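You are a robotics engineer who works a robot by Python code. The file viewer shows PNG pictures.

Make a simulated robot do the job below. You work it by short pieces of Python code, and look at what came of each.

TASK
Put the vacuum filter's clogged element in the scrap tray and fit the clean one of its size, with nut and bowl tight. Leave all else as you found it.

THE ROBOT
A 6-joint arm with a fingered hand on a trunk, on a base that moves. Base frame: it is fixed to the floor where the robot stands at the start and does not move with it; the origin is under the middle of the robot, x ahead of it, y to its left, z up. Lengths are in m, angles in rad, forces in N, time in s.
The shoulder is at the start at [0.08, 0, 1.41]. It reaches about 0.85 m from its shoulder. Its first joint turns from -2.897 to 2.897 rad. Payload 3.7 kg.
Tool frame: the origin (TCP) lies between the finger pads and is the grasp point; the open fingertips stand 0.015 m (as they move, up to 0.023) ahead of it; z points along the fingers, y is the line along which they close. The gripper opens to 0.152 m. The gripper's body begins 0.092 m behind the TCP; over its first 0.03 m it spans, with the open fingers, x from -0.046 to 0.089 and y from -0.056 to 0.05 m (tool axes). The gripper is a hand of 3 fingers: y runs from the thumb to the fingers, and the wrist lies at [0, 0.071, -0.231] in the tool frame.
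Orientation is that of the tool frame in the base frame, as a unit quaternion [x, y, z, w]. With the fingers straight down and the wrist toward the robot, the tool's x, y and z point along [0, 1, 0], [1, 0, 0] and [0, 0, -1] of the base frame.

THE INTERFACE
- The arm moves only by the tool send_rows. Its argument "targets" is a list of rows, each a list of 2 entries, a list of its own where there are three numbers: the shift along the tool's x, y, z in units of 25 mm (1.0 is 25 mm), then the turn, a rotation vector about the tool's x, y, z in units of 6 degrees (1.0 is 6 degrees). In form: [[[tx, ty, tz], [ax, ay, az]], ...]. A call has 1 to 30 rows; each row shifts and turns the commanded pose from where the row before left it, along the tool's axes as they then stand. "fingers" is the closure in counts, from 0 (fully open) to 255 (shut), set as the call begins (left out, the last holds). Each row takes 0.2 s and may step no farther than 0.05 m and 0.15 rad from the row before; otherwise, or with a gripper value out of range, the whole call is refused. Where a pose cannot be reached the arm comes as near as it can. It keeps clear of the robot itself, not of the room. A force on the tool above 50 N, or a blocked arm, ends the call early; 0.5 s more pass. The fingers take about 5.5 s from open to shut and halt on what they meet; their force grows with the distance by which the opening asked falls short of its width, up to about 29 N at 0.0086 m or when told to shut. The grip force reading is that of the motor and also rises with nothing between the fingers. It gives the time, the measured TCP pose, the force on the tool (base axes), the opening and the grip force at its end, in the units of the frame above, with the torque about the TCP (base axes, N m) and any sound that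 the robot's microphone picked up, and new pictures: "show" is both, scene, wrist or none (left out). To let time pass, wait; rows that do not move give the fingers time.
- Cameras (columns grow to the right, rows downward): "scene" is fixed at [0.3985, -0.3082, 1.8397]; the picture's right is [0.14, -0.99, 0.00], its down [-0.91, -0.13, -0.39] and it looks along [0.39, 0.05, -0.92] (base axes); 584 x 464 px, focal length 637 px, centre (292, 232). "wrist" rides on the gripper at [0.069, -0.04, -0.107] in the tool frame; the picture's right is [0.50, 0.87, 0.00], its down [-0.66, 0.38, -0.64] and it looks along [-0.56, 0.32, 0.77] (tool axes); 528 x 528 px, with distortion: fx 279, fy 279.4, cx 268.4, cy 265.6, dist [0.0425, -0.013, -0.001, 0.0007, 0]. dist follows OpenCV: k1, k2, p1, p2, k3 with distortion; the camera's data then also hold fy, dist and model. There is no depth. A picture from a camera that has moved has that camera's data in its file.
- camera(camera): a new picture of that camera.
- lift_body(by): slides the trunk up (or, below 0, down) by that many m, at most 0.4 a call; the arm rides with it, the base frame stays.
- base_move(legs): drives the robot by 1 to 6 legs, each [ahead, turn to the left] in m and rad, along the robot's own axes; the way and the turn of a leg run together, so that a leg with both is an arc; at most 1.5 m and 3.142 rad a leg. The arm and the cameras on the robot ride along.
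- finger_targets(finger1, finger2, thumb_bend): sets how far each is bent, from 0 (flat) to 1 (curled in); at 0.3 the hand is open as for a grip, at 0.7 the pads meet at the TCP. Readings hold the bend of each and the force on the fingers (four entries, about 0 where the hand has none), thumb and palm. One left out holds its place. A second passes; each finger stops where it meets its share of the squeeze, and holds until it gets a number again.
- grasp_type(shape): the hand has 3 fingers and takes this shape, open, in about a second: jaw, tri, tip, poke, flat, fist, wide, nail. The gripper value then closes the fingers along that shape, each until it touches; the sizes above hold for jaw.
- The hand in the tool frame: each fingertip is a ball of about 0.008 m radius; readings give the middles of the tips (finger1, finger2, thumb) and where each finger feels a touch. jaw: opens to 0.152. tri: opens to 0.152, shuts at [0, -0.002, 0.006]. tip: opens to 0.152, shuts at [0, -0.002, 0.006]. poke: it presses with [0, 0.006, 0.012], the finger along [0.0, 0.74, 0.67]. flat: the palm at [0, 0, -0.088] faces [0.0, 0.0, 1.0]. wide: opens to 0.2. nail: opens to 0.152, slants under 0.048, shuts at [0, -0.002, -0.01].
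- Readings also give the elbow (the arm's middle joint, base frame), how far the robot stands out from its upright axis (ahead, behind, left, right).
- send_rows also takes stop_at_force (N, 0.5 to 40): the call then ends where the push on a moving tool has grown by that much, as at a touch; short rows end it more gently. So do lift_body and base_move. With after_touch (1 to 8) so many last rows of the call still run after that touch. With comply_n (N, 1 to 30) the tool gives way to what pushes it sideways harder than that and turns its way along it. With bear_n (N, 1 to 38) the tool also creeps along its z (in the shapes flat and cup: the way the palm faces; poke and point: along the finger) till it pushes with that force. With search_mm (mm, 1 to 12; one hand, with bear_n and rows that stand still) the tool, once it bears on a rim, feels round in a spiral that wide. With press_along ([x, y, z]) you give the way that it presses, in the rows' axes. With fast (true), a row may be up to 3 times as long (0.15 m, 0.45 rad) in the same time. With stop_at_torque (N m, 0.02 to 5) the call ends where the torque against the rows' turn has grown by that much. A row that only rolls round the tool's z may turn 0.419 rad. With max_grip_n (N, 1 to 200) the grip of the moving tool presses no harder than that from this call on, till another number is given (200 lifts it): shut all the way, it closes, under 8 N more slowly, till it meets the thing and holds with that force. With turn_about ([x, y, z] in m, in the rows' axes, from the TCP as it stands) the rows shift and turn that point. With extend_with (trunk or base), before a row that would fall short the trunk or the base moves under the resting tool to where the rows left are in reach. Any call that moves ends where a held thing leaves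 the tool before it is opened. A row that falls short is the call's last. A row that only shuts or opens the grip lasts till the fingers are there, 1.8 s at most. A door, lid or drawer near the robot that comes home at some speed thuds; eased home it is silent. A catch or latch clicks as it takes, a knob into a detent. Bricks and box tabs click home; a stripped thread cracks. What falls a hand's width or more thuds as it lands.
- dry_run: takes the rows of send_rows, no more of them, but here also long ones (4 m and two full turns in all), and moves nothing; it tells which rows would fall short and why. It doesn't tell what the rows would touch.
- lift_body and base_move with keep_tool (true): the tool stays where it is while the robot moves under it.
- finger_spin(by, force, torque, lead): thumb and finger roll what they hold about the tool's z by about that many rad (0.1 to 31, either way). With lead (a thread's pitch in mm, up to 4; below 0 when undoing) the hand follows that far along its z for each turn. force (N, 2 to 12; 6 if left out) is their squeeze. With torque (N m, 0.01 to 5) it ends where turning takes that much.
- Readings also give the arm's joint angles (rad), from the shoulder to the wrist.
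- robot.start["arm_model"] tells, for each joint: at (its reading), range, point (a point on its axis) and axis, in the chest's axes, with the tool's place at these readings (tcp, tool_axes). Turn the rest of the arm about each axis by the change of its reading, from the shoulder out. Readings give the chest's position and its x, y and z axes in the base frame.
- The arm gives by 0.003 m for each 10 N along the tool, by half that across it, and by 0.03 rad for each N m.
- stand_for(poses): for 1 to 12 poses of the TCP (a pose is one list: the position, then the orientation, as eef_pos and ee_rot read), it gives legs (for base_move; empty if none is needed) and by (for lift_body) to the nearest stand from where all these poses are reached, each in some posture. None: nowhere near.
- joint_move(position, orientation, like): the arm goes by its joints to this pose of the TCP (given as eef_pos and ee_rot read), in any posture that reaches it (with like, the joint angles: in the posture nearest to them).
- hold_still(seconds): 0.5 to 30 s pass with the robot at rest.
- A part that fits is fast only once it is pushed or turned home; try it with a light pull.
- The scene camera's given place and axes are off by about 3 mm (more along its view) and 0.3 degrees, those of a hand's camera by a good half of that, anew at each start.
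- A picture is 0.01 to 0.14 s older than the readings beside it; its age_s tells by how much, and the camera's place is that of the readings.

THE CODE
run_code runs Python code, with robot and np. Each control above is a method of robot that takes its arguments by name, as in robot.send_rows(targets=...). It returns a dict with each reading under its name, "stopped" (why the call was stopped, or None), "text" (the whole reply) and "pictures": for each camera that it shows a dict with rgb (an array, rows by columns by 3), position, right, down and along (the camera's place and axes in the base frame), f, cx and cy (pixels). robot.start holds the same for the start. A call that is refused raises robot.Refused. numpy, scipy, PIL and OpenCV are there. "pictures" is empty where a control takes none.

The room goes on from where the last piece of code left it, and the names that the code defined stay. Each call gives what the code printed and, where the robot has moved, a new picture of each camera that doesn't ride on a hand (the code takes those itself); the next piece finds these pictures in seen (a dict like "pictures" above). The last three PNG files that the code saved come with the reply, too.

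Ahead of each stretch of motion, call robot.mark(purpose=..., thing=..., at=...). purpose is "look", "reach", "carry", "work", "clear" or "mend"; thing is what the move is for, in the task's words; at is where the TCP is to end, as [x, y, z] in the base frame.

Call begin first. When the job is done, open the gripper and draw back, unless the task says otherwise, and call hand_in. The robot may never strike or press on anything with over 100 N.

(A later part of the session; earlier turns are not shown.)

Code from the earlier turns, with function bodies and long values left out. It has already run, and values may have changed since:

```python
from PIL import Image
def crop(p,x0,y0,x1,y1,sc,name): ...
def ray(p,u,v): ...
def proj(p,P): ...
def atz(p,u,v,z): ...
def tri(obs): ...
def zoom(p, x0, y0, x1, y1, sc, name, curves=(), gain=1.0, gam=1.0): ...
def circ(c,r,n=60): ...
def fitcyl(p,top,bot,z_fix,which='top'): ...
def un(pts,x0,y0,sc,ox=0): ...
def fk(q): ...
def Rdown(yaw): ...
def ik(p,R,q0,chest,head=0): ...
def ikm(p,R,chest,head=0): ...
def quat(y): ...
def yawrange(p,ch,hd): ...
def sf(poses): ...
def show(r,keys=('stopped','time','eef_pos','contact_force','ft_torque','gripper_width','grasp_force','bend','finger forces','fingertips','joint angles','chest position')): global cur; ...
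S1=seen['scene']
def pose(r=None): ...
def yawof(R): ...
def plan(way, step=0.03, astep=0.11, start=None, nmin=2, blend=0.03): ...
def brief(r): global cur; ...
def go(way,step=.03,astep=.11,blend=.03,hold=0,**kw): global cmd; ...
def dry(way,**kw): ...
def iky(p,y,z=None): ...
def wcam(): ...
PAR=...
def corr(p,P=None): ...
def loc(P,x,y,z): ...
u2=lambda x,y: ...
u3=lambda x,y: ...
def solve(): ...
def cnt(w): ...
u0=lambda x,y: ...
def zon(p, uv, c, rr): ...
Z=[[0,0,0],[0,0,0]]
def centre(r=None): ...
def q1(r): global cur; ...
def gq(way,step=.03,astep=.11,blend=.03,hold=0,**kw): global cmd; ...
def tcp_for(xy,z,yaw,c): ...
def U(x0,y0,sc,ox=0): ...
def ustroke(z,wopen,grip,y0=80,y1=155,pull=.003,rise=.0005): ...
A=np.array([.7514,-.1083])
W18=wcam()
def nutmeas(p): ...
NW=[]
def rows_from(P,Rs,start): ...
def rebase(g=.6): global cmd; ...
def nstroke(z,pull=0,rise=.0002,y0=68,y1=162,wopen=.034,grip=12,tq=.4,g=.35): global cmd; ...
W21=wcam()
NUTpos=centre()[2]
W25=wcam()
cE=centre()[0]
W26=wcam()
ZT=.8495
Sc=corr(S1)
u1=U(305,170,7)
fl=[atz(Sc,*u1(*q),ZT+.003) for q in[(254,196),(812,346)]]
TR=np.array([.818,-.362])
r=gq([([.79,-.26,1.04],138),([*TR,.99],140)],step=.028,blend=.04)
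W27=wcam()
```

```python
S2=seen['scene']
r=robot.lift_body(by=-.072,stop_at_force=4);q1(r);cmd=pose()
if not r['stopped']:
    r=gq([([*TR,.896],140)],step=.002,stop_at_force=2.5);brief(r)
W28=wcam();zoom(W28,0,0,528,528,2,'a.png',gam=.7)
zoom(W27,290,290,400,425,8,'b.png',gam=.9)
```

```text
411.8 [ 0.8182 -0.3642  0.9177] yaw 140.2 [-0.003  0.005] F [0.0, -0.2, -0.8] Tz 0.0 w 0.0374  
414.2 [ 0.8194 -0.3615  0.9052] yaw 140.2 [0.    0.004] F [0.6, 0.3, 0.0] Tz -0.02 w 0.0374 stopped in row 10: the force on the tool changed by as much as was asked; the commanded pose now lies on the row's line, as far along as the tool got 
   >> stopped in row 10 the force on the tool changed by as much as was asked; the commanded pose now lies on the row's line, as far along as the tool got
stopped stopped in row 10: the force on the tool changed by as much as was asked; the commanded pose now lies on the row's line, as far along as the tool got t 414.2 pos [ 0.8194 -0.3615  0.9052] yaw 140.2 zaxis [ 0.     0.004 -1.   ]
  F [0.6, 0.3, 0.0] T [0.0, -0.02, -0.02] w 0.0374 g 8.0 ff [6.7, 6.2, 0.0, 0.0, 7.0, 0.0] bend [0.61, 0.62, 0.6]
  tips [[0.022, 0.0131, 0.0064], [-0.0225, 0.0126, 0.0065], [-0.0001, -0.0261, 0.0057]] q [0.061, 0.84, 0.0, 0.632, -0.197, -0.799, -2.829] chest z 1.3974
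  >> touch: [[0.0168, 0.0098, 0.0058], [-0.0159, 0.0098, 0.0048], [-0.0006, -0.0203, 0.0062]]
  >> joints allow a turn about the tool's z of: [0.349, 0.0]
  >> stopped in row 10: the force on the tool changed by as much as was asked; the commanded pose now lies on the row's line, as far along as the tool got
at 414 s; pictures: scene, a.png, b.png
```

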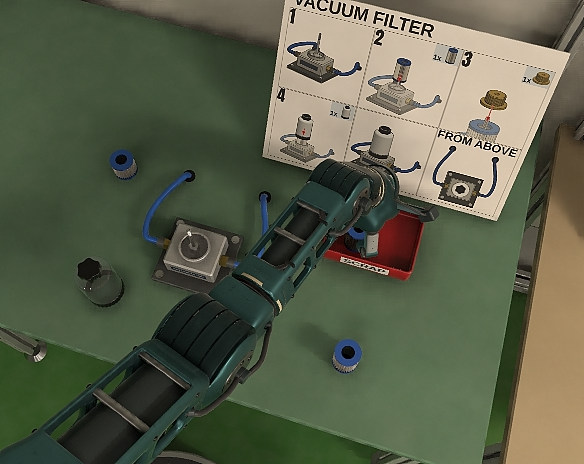

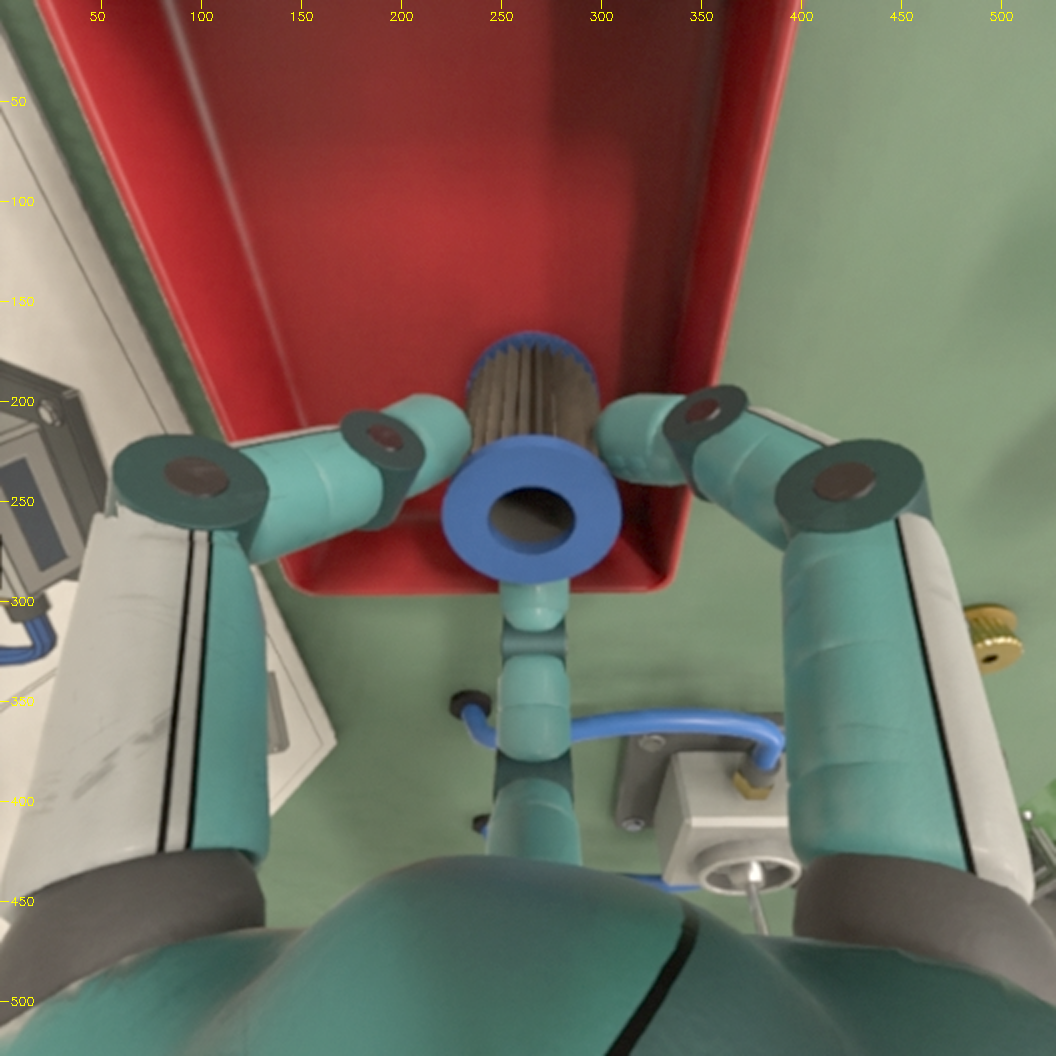

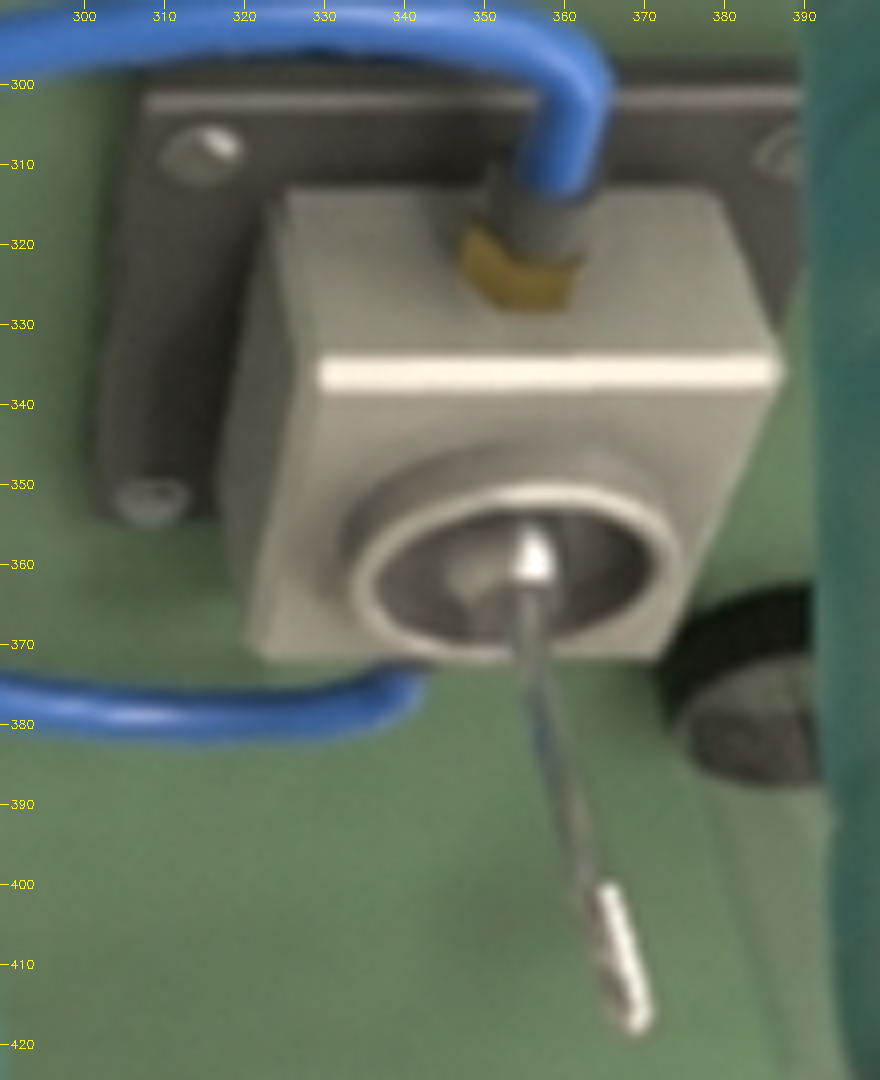

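```python
robot.mark(purpose='clear',thing='clogged element',at=[*TR,.977])
r=robot.send_rows(targets=[Z],fingers=cnt(.058));q1(r)
r=robot.lift_body(by=.072);q1(r);cmd=pose()
NE=np.array([PAR['nx'],PAR['ny']])
robot.mark(purpose='reach',thing='clean element of the same size',at=[*NE,.9015])
print(iky([*NE,.9015],115),iky([*NE,.96],115))
r=gq([([NE[0]+.03,NE[1],.972],117),([*NE,.938],115)],step=.025,blend=.03,fingers=cnt(.064))
W29=wcam();zoom(corr(W29),190,130,350,290,6,'a.png',gam=.8,curves=[circ([*NE,ZT+.06],.02),circ([*NE,ZT],.02)])
```

```text
415.5 [ 0.8193 -0.3616  0.9049] yaw 140.2 [-0.001  0.006] F [0.04, 0.34, 0.21] Tz 0.0 w 0.0578  
417.0 [ 0.818 -0.363  0.977] yaw 139.8 [0.    0.004] F [-0.9, 0.6, 0.4] Tz 0.01 w 0.0582  
(array([ 0.2383,  0.2227,  0.    ,  1.4319, -0.3549, -1.0451, -2.5725]), np.float64(3.242634132447138e-14)) (array([ 0.2383,  0.2332,  0.    ,  1.6393, -0.3222, -1.2508, -2.6517]), np.float64(1.3643405547784037e-08))
419.6 [ 0.6146 -0.3687  0.9366] yaw 115.2 [ 0.002 -0.008] F [0.4, 0.3, -0.2] Tz -0.01 w 0.0644
at 420 s; pictures: scene, a.png
```

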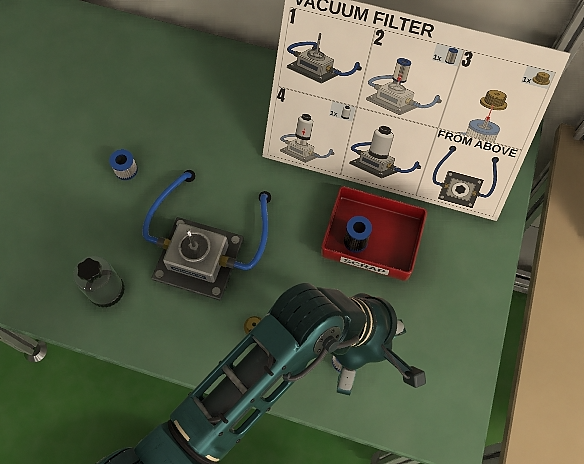

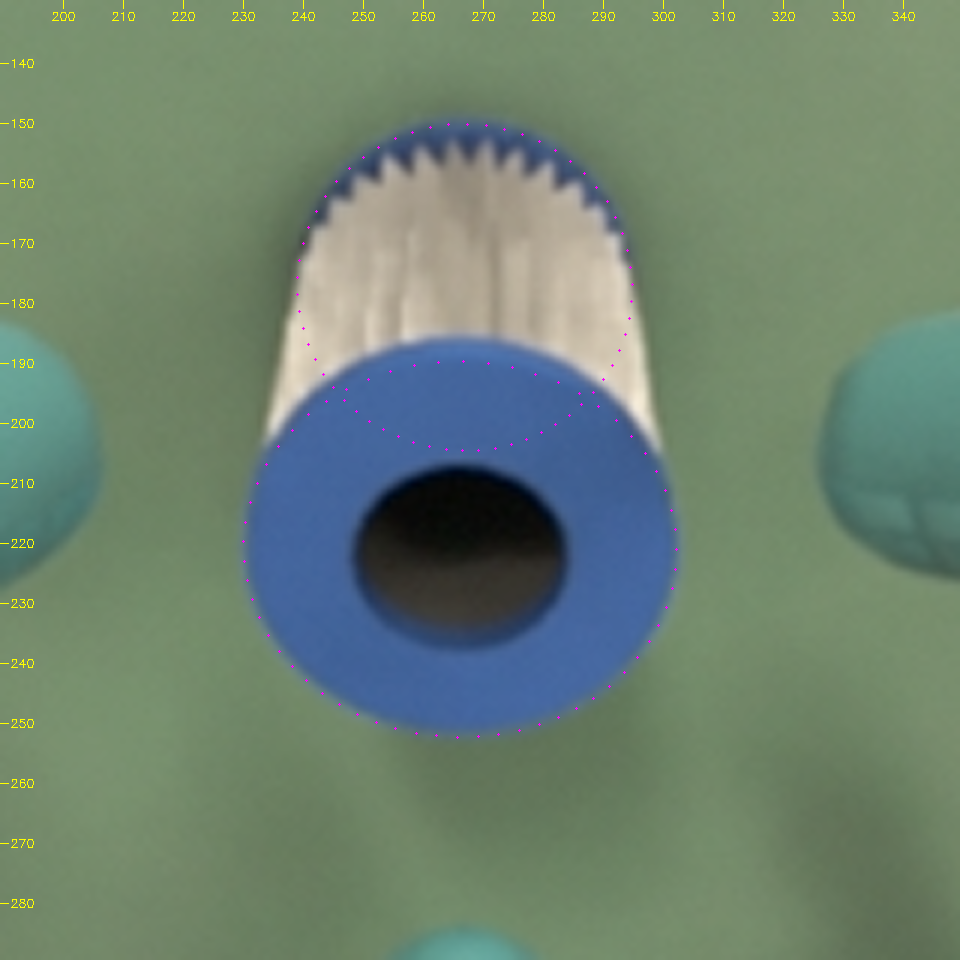

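```python
rebase(.6)
r=gq([([*NE,.9015],115)],step=.01,stop_at_force=4)
r=robot.send_rows(targets=[Z,Z],fingers=255,max_grip_n=9);brief(r);print(centre())
W30=wcam();zC=cur['eef_pos'][2]
assert .03<r['gripper_width']<.043
cE=centre()[0];Rg=pose()[1]
robot.mark(purpose='carry',thing='clean element of the same size',at=[*A,.949])
print(iky([.64,-.32,1.02],122))
r=gq([([*NE,.96],115),([.66,-.28,1.04],124),(tcp_for(A,1.04,135,cE),135)],step=.025,blend=.03);print(centre())
W31=wcam();Image.fromarray(np.hstack([zoom(q,190,100,345,310,3.4,None,gam=.7) for q in(W30,W31,W26)])).save('a.png')
```

```text
421.6 [ 0.6185 -0.3665  0.9023] yaw 115.2 [-0.    -0.008] F [0.6, 0.5, 0.4] Tz 0.01 w 0.0644  
stopped None t 423.9 pos [ 0.6185 -0.3662  0.9024] yaw 115.2 zaxis [-0.002  0.002 -1.   ]
  F [0.2, 0.6, -0.2] T [0.01, -0.04, 0.0] w 0.0368 g 9.1 ff [6.9, 6.9, 0.0, 0.0, 6.6, 0.0] bend [0.61, 0.62, 0.6]
  tips [[0.0215, 0.0136, 0.0061], [-0.021, 0.0117, 0.0066], [0.0001, -0.026, 0.0063]] q [0.237, 0.234, 0.0, 1.422, -0.353, -1.047, -2.574] chest z 1.4701
  >> mean force: [0.01, -0.18, 0.25]
  >> touch: [[0.0166, 0.0097, 0.0066], [-0.0159, 0.0099, 0.0063], [0.0007, -0.0198, 0.0055]]
  >> joints allow a turn about the tool's z of: [2.269, -0.175]
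(array([ 0.0009, -0.0008,  0.0063]), np.float64(0.025186974566797596), array([ 0.6181, -0.3673,  0.8961]))
(array([ 0.1173,  0.251 ,  0.    ,  1.8506, -0.3063, -1.4684, -2.725 ]), np.float64(1.4659354988731914e-09))
428.1 [ 0.752  -0.1073  1.0413] yaw 135.0 [-0.003 -0.003] F [1.0, 0.3, 1.1] Tz 0.04 w 0.037  
(array([ 0.0009, -0.0011,  0.0058]), np.float64(0.025328418020684595), array([ 0.7521, -0.1087,  1.0355]))
at 428 s; pictures: scene, a.png
```

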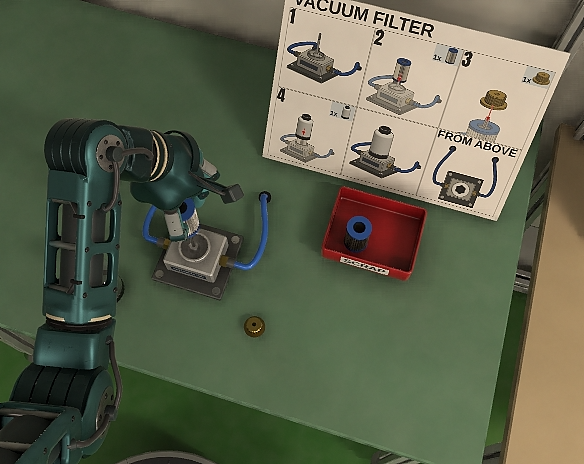

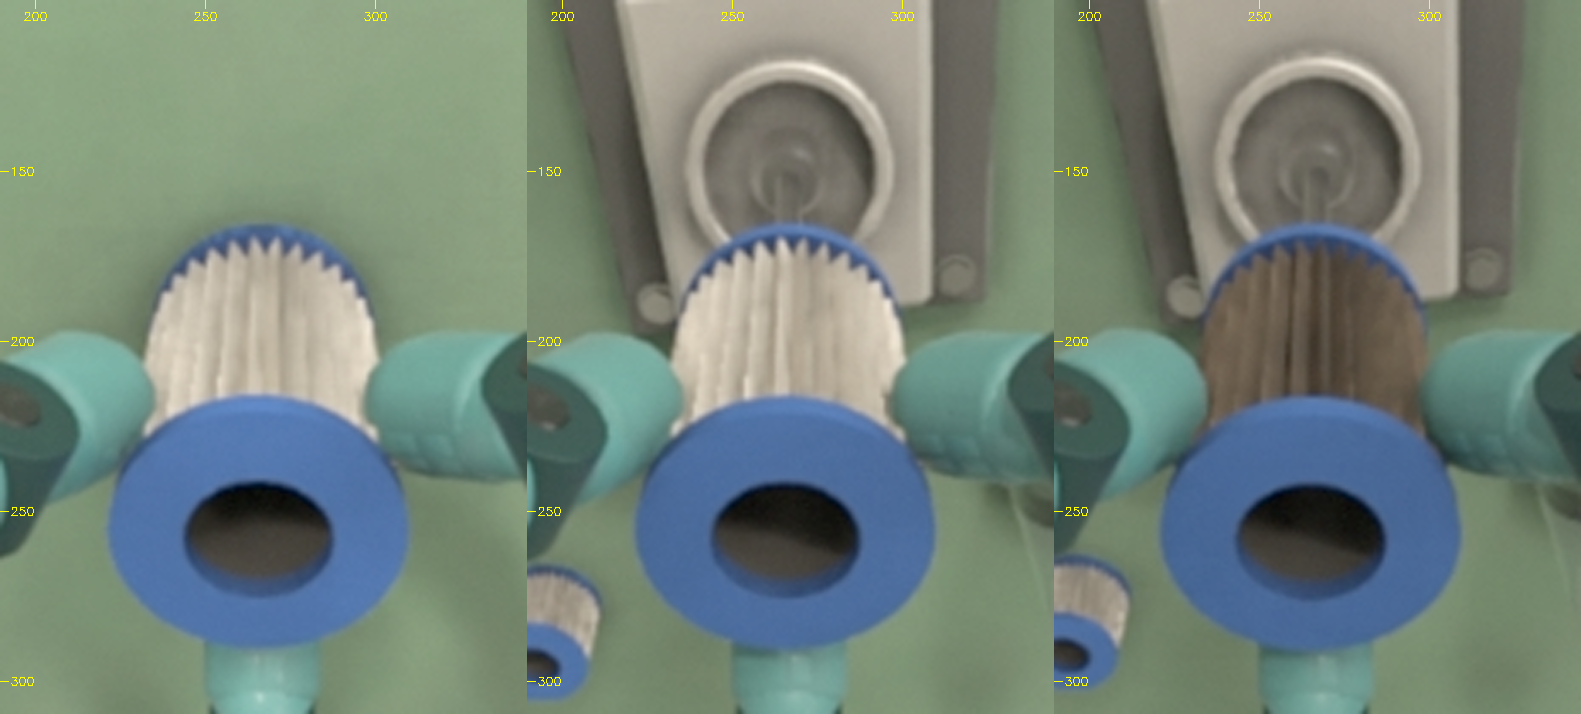

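```python
rebase(.6)
r=gq([(tcp_for(A,.967,135,cE),135)],step=.012,stop_at_force=3);print(centre())
W32=wcam();Image.fromarray(np.hstack([zoom(q,200,130,335,310,5,None,gam=.7) for q in(W32,W25)])).save('a.png')
```

```text
431.6 [ 0.7523 -0.1072  0.9661] yaw 134.9 [ 0.005 -0.002] F [0.2, 0.1, -0.5] Tz -0.01 w 0.0369  
(array([ 0.0009, -0.0011,  0.0058]), np.float64(0.025328418020684595), array([ 0.7525, -0.1086,  0.9603]))
at 432 s; pictures: scene, a.png
```

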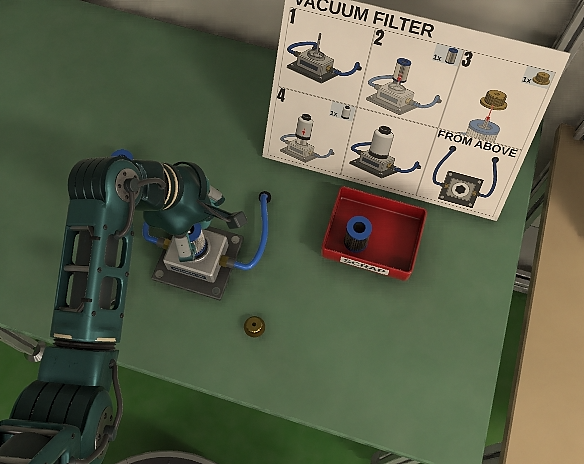

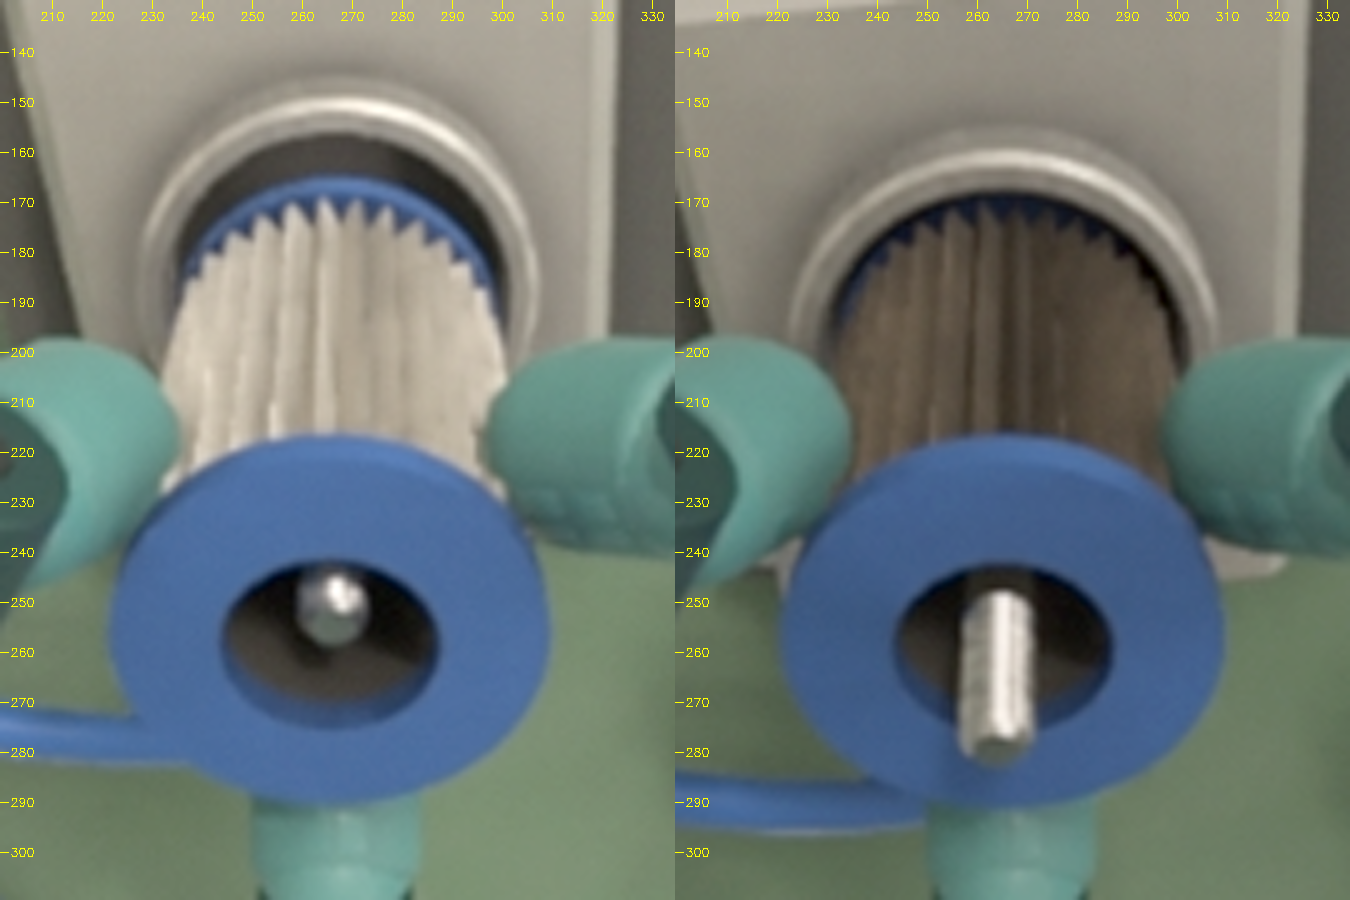

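```python
rebase(.5)
r=gq([(tcp_for(A,.944,135,cE),135)],step=.003,stop_at_force=4);brief(r);print(centre())
W33=wcam();Image.fromarray(np.hstack([zoom(q,200,130,335,310,5,None,gam=.7) for q in(W33,W25)])).save('a.png')
```

```text
434.0 [ 0.753  -0.1081  0.9501] yaw 134.9 [ 0.005 -0.002] F [-0.2, 0.1, 1.9] Tz 0.02 w 0.0368 stopped in row 9: the force on the tool changed by as much as was asked; the commanded pose now lies on the row's line, as far along as the tool got 
   >> stopped in row 9 the force on the tool changed by as much as was asked; the commanded pose now lies on the row's line, as far along as the tool got
stopped stopped in row 9: the force on the tool changed by as much as was asked; the commanded pose now lies on the row's line, as far along as the tool got t 434.0 pos [ 0.753  -0.1081  0.9501] yaw 134.9 zaxis [ 0.005 -0.002 -1.   ]
  F [-0.2, 0.1, 1.9] T [0.03, 0.04, 0.02] w 0.0368 g 9.0 ff [7.7, 6.8, 0.0, 0.0, 7.9, 0.1] bend [0.61, 0.62, 0.6]
  tips [[0.0215, 0.0136, 0.0061], [-0.021, 0.0117, 0.0066], [0.0, -0.0264, 0.0047]] q [-0.456, 0.353, 0.0, 1.421, -0.518, -1.293, -2.29] chest z 1.47
  >> touch: [[0.0181, 0.0101, 0.0059], [-0.017, 0.009, 0.0057], [0.0004, -0.0196, 0.0043]]
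  >> joints allow a turn about the tool's z of: [2.094, -0.524]
  >> stopped in row 9: the force on the tool changed by as much as was asked; the commanded pose now lies on the row's line, as far along as the tool got
(array([ 0.0009, -0.0011,  0.0058]), np.float64(0.025328418020684595), array([ 0.7532, -0.1095,  0.9443]))
at 434 s; pictures: scene, a.png
```

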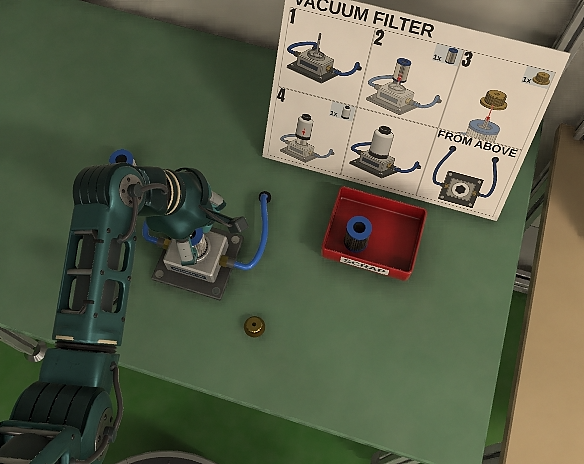

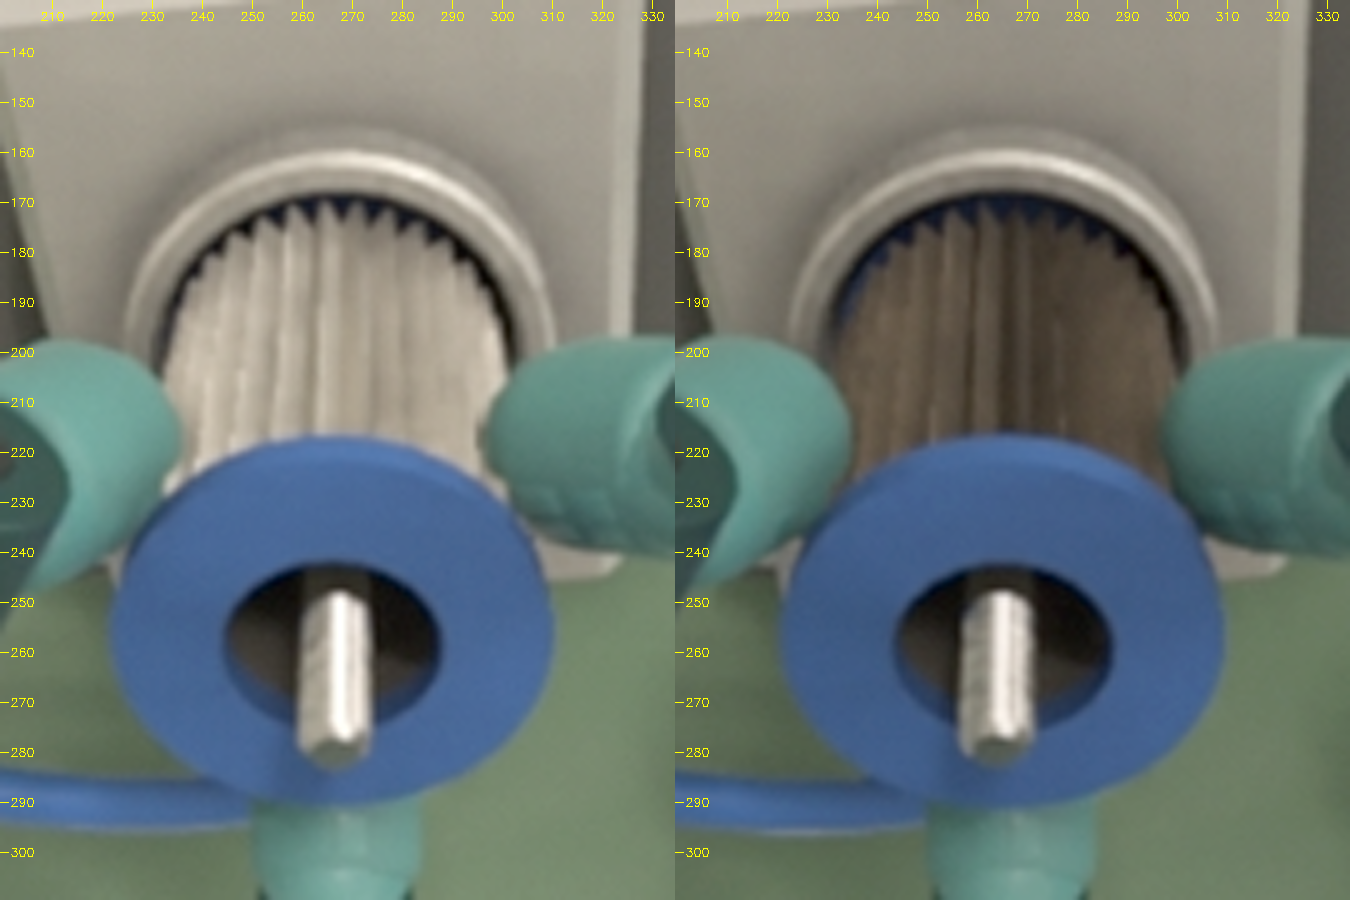

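```python
robot.mark(purpose='clear',thing='clean element of the same size',at=[*A,1.0])
r=robot.send_rows(targets=[Z],fingers=cnt(.056));q1(r)
W34=wcam()
robot.mark(purpose='reach',thing='nut of the vacuum filter',at=[*NUTpos[:2],.8685])
N2=NUTpos[:2]
r=gq([([*A,1.008],135),([.69,-.175,1.005],130),([*N2,.95],125),([*N2,.895],125)],step=.025,blend=.018)
W35=wcam();Image.fromarray(np.hstack([zoom(W34,200,130,335,310,5,None,gam=.7),zoom(corr(W35),200,130,335,310,5,None,gam=.7,curves=[circ([*N2,ZT+.017],.0124,30),circ([*N2,ZT+.017],.003,12)])])).save('a.png')
```

```text
435.3 [ 0.7522 -0.1069  0.9495] yaw 134.9 [ 0.005 -0.002] F [-0.27, -0.07, 0.93] Tz -0.04 w 0.0564  
438.4 [ 0.6501 -0.218   0.8951] yaw 125.2 [-0.007  0.008] F [-0.7, -0.4, 0.2] Tz -0.01 w 0.0565
at 438 s; pictures: scene, a.png
```

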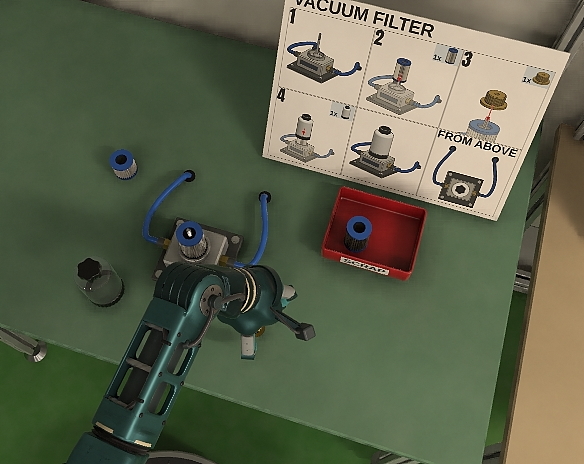

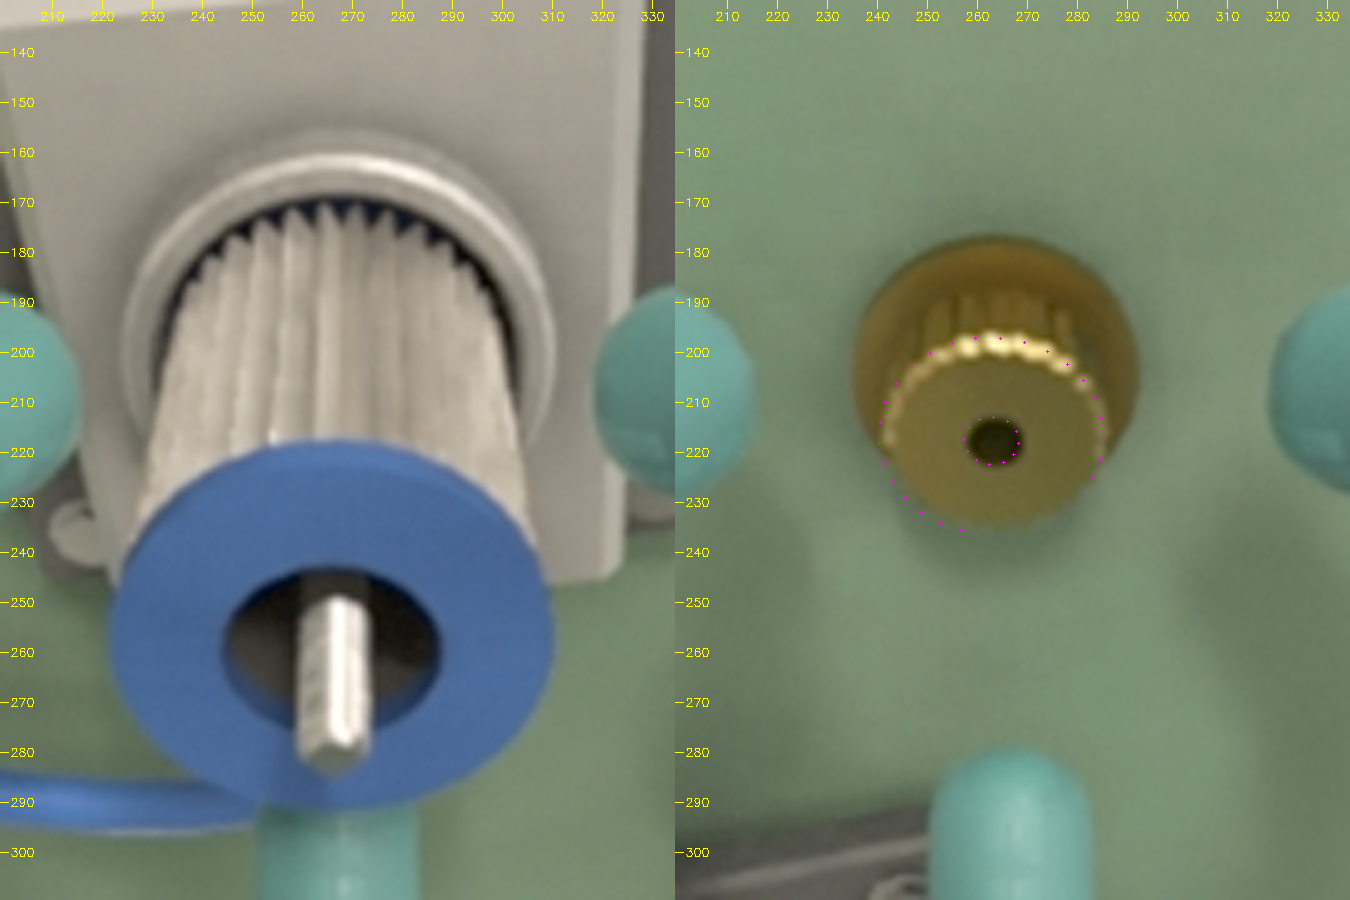

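```python
rebase(.6)
r=gq([([*N2,.8685],125)],step=.008,fingers=cnt(.038),stop_at_force=3)
r=robot.send_rows(targets=[Z,Z],fingers=255,max_grip_n=12);brief(r);print(centre())
W36=wcam();zNg=cur['eef_pos'][2]
assert .016<r['gripper_width']<.023
cN=centre()[0]
robot.mark(purpose='carry',thing='nut of the vacuum filter',at=[*A,.98])
r=gq([([*N2,.95],128),([.69,-.175,1.006],142),(tcp_for(A,1.003,158,cN),158)],step=.025,blend=.02);print(centre())
W37=wcam();Image.fromarray(np.hstack([zoom(q,215,120,320,280,5,None,gam=.7) for q in(W36,W37,W21)])).save('a.png')
```

```text
440.1 [ 0.6505 -0.2181  0.8684] yaw 125.0 [-0.008 -0.002] F [0.5, -0.9, 0.1] Tz 0.0 w 0.0378  
stopped None t 441.5 pos [ 0.6504 -0.2181  0.8682] yaw 125.0 zaxis [-0.008 -0.002 -1.   ]
  F [-0.6, 0.1, -0.2] T [0.03, 0.0, -0.01] w 0.0191 g 8.6 ff [8.3, 7.9, 0.0, 0.0, 8.4, 0.0] bend [0.65, 0.65, 0.65]
  tips [[0.0147, 0.0093, 0.0054], [-0.0155, 0.0095, 0.0063], [0.0003, -0.0183, 0.0059]] q [-0.155, 0.11, 0.0, 1.459, -0.499, -1.063, -2.307] chest z 1.47
  >> mean force: [-0.04, -0.01, 0.3]
  >> touch: [[0.0114, 0.0069, 0.0082], [-0.0126, 0.0046, 0.0087], [-0.0003, -0.0114, 0.0054]]
  >> joints allow a turn about the tool's z of: [5.585, -0.349]
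(array([-0.0005, -0.0003,  0.0059]), np.float64(0.01797167828554037), array([ 0.6509, -0.2181,  0.8623]))
444.5 [ 0.7522 -0.1068  1.0023] yaw 158.1 [-0.003 -0.002] F [-1.3, -0.3, -1.4] Tz -0.01 w 0.0191  
(array([-0.0005, -0.0003,  0.0059]), np.float64(0.01797167828554037), array([ 0.7527, -0.1065,  0.9964]))
at 445 s; pictures: scene, a.png
```

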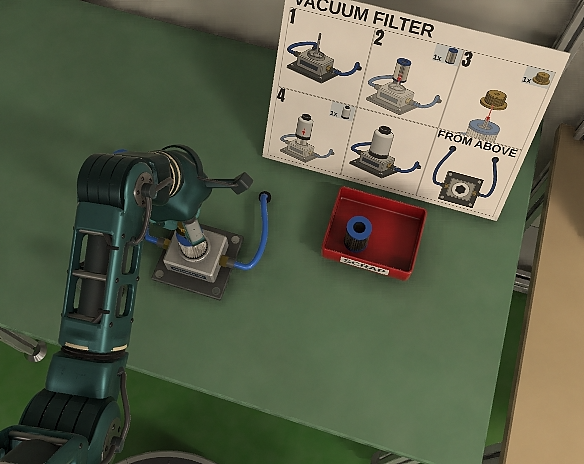

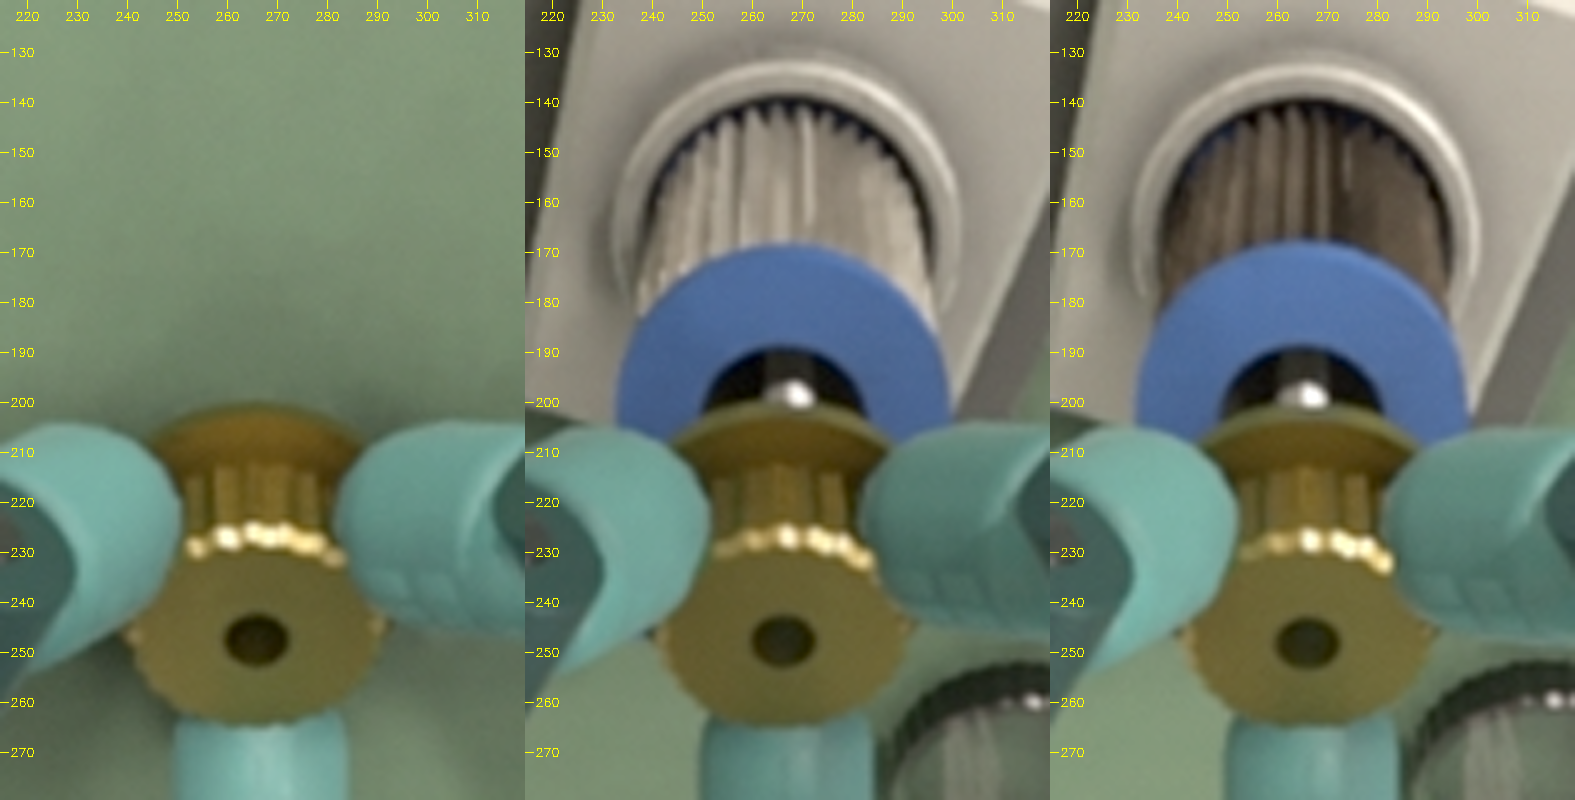

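```python
rebase(.45)
r=gq([(tcp_for(A,.9765,158,cN),158)],step=.0025,stop_at_force=3);brief(r);print(centre())
W38=wcam();print(nutmeas(W38));Image.fromarray(np.hstack([zoom(q,215,140,320,280,6,None,gam=.7) for q in(W38,NW[-2])])).save('a.png')
```

```text
447.5 [ 0.7514 -0.1087  0.9795] yaw 158.1 [-0.004 -0.001] F [-0.5, -0.3, -1.8] Tz 0.03 w 0.0191 stopped in row 12: the force on the tool changed by as much as was asked; the commanded pose now lies on the row's line, as far along as the tool got 
   >> stopped in row 12 the force on the tool changed by as much as was asked; the commanded pose now lies on the row's line, as far along as the tool got
stopped stopped in row 12: the force on the tool changed by as much as was asked; the commanded pose now lies on the row's line, as far along as the tool got t 447.5 pos [ 0.7514 -0.1087  0.9795] yaw 158.1 zaxis [-0.004 -0.001 -1.   ]
  F [-0.5, -0.3, -1.8] T [0.01, 0.06, 0.03] w 0.0191 g 12.0 ff [11.3, 10.5, 0.0, 0.0, 11.8, 0.0] bend [0.65, 0.65, 0.65]
  tips [[0.0147, 0.0093, 0.0054], [-0.0155, 0.0095, 0.0063], [0.0003, -0.0183, 0.0059]] q [-0.394, 0.318, 0.0, 1.593, -0.244, -1.258, -2.779] chest z 1.4699
  >> touch: [[0.0116, 0.0081, 0.0097], [-0.0137, 0.0061, 0.0098], [0.0003, -0.0125, 0.0063]]
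  >> joints allow a turn about the tool's z of: [1.571, -0.175]
  >> stopped in row 12: the force on the tool changed by as much as was asked; the commanded pose now lies on the row's line, as far along as the tool got
(array([-0.0005, -0.0003,  0.0059]), np.float64(0.01797167828554037), array([ 0.7519, -0.1084,  0.9736]))
{'cap': np.float64(187.1), 'gap': np.float64(13.82), 'hole': array([268.1, 263.8])}
at 448 s; pictures: scene, a.png
```

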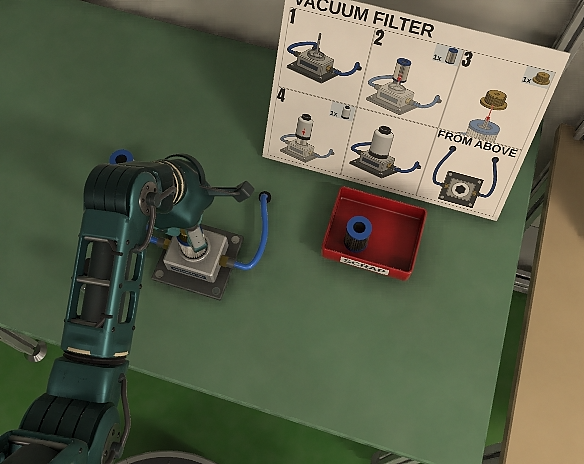

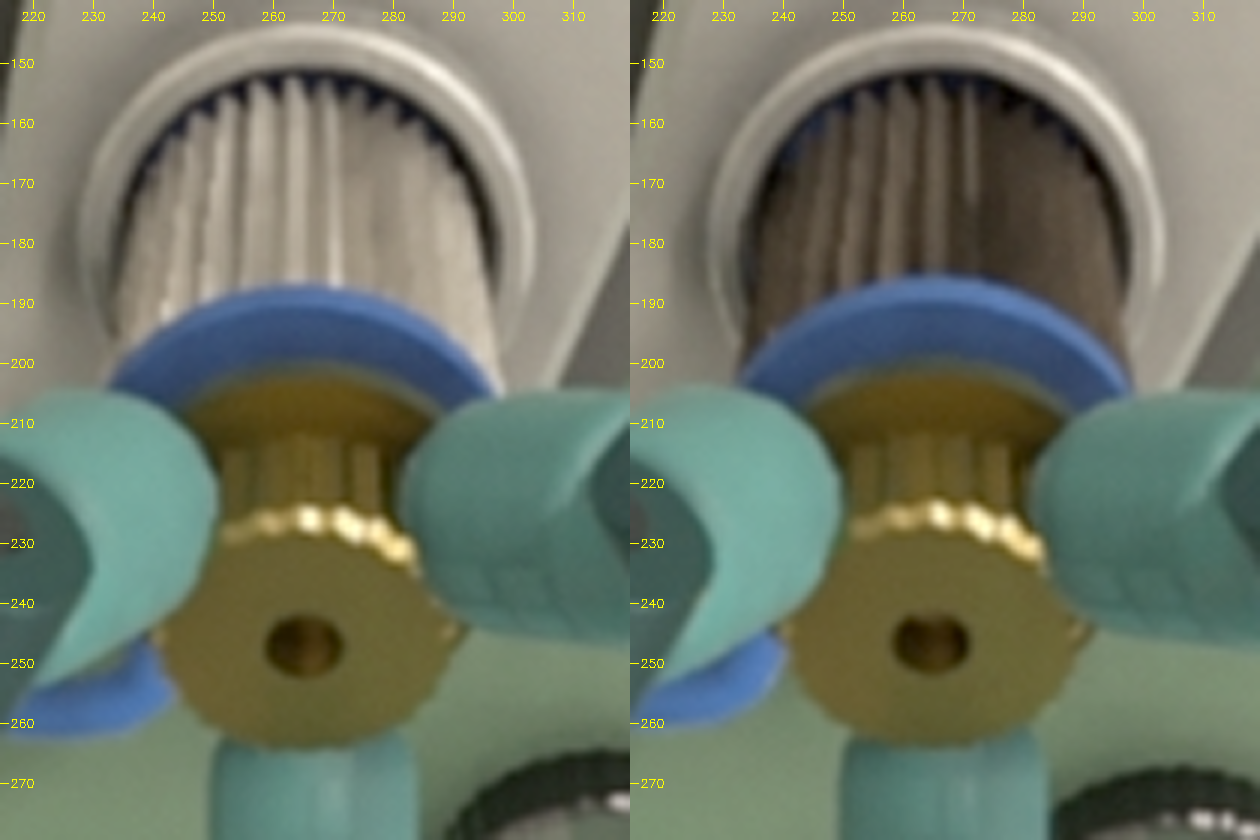

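```python
robot.mark(purpose='work',thing='nut of the vacuum filter',at=[*A,.977])
r=gq([(tcp_for(A,.9787,148,cN),148),(tcp_for(A,.9784,68,cN),68)],astep=.13,stop_at_torque=.15)
NW.append(wcam());print(nutmeas(NW[-1]))
zn=.9795;nt=1
for i in range(4):
    if r['stopped']:break
    r=nstroke(zn,0,rise=-.0005,y0=162,y1=68,grip=8,tq=.15);nt+=1;zn-=.0002
Image.fromarray(np.hstack([zoom(q,220,170,320,290,4,None,gam=.7) for q in [NW[-5],NW[-3],NW[-1],W18]])).save('a.png')
```

```text
451.0 [ 0.7509 -0.1062  0.9788] yaw 67.6 [ 0.004 -0.001] F [3.7, 0.4, 0.4] Tz 0.02 w 0.0191  
{'cap': np.float64(188.2), 'gap': np.float64(13.1), 'hole': array([264.8, 247.8])}
455.3 [ 0.7494 -0.107   0.981 ] yaw 161.9 [0.005 0.004] F [-0.2, 0.6, 1.0] Tz -0.02 w 0.0332  
459.5 [ 0.7524 -0.1065  0.9795] yaw 67.7 [ 0.007 -0.005] F [3.7, 2.5, 2.6] Tz 0.06 w 0.0188  
     gap 12.66 centre [ 0.7526 -0.1074  0.9736] touch z [0.0107, 0.0074, 0.0059]
464.2 [ 0.7508 -0.1091  0.9796] yaw 162.2 [ 0.002 -0.006] F [-0.2, -0.4, 0.3] Tz 0.03 w 0.0318  
468.4 [ 0.7515 -0.108   0.9795] yaw 67.6 [0.001 0.004] F [0.3, 0.3, 0.7] Tz 0.05 w 0.0184  
     gap 12.92 centre [ 0.7521 -0.1081  0.9732] touch z [0.0092, 0.0099, 0.0067]
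472.6 [ 0.7532 -0.1097  0.9799] yaw 162.0 [ 0.001 -0.002] F [0.7, -0.1, 0.2] Tz 0.0 w 0.0329  
476.7 [ 0.751  -0.1076  0.9788] yaw 68.0 [0. 0.] F [3.0, 0.0, 1.0] Tz 0.05 w 0.0188  
     gap 12.93 centre [ 0.7513 -0.1074  0.9726] touch z [0.0091, 0.0106, 0.0058]
480.9 [ 0.7508 -0.1066  0.9788] yaw 161.8 [ 0.004 -0.002] F [-0.6, 0.8, 0.5] Tz -0.02 w 0.0334  
485.2 [ 0.7518 -0.1068  0.9785] yaw 67.9 [-0.004  0.001] F [2.7, 0.0, -0.4] Tz 0.02 w 0.0194  
     gap 12.65 centre [ 0.752  -0.1072  0.9722] touch z [0.0094, 0.01, 0.0061]
at 485 s; pictures: scene, a.png
```

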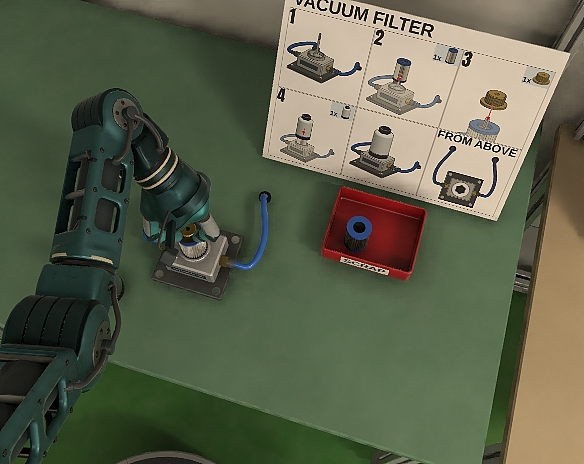

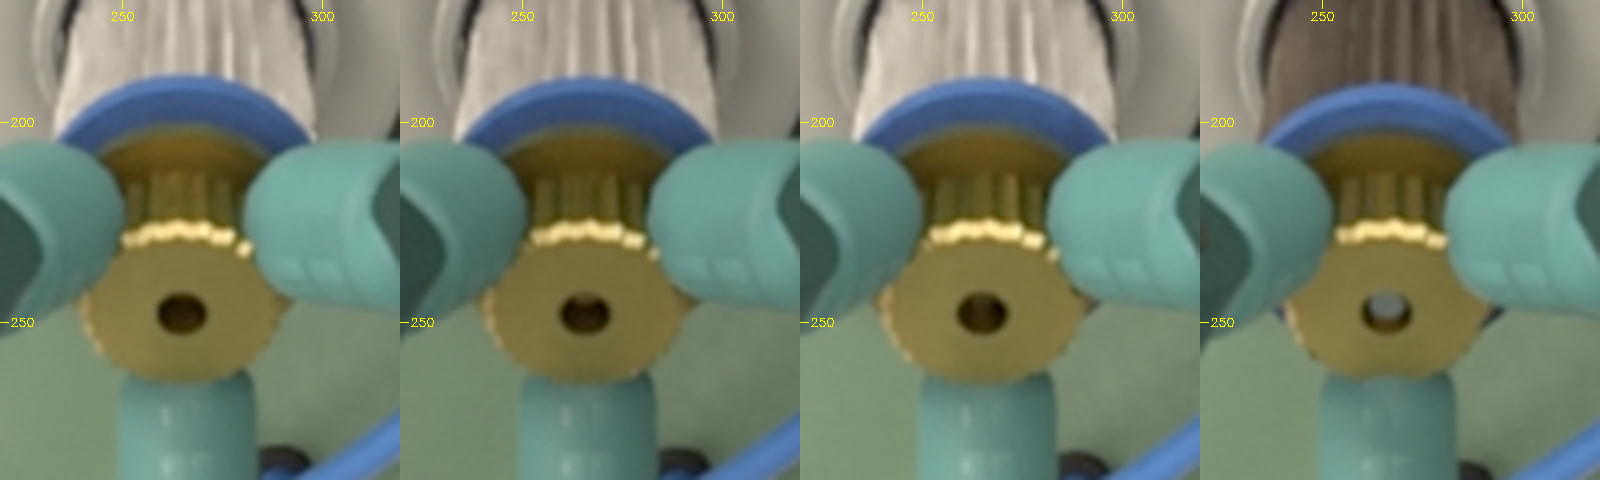

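```python
for i in range(6):
    r=nstroke(zn,0,rise=-.0005,y0=162,y1=68,grip=8,tq=.15);nt+=1;zn-=.0002
    if r['stopped']:break
print(nt,zn)
Image.fromarray(np.hstack([zoom(q,220,170,320,290,4,None,gam=.7) for q in [NW[-5],NW[-3],NW[-1],W18]])).save('a.png')
```

```text
489.4 [ 0.7505 -0.1081  0.9789] yaw 162.0 [ 0.004 -0.002] F [-0.3, -0.4, 0.4] Tz 0.01 w 0.0317  
493.6 [ 0.7513 -0.1081  0.9781] yaw 67.9 [0.002 0.002] F [2.0, 0.8, 0.5] Tz 0.01 w 0.019  
     gap 12.46 centre [ 0.7517 -0.1082  0.9717] touch z [0.0103, 0.0098, 0.007]
497.8 [ 0.7514 -0.1095  0.9797] yaw 162.2 [-0.005  0.006] F [0.2, 0.6, 0.0] Tz 0.01 w 0.0321  
502.1 [ 0.7506 -0.1073  0.9784] yaw 67.6 [0.005 0.005] F [2.8, 0.8, 0.1] Tz 0.02 w 0.0192  
     gap 12.44 centre [ 0.7516 -0.1074  0.9725] touch z [0.0073, 0.0094, 0.0059]
506.3 [ 0.7508 -0.1077  0.9777] yaw 162.2 [-0.    -0.003] F [0.0, 0.3, -0.3] Tz 0.03 w 0.0346  
510.6 [ 0.7515 -0.1079  0.978 ] yaw 67.5 [0. 0.] F [1.0, 2.7, -0.1] Tz 0.01 w 0.0221  
     gap 12.29 centre [ 0.7512 -0.1088  0.9717] touch z [0.0102, 0.0092, 0.0064]
514.8 [ 0.752  -0.1087  0.9789] yaw 162.0 [ 0.004 -0.002] F [-1.0, 0.2, -0.5] Tz 0.02 w 0.0338  
519.0 [ 0.7507 -0.1073  0.9775] yaw 67.7 [-0.002  0.   ] F [2.5, 3.6, 1.0] Tz 0.04 w 0.021  
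     gap 12.15 centre [ 0.7516 -0.1083  0.9714] touch z [0.0093, 0.0107, 0.0065]
523.2 [ 0.7509 -0.1078  0.9779] yaw 161.9 [-0.004 -0.001] F [-0.4, -1.6, 0.1] Tz 0.0 w 0.0352  
527.5 [ 0.7504 -0.1074  0.9773] yaw 68.0 [0.002 0.002] F [3.0, 1.0, 1.3] Tz 0.01 w 0.0212  
     gap 12.11 centre [ 0.7514 -0.1077  0.9715] touch z [0.008, 0.0072, 0.0058]
531.6 [ 0.7511 -0.1076  0.9771] yaw 161.9 [-0.001  0.002] F [0.1, 0.4, 0.8] Tz -0.01 w 0.0347  
535.9 [ 0.7517 -0.1076  0.9758] yaw 67.7 [0. 0.] F [2.8, 1.1, -0.1] Tz 0.0 w 0.0218  
     gap 11.99 centre [ 0.7516 -0.1077  0.9705] touch z [0.0108, 0.0098, 0.0063]
11 0.9775000000000003
at 536 s; pictures: scene, a.png
```

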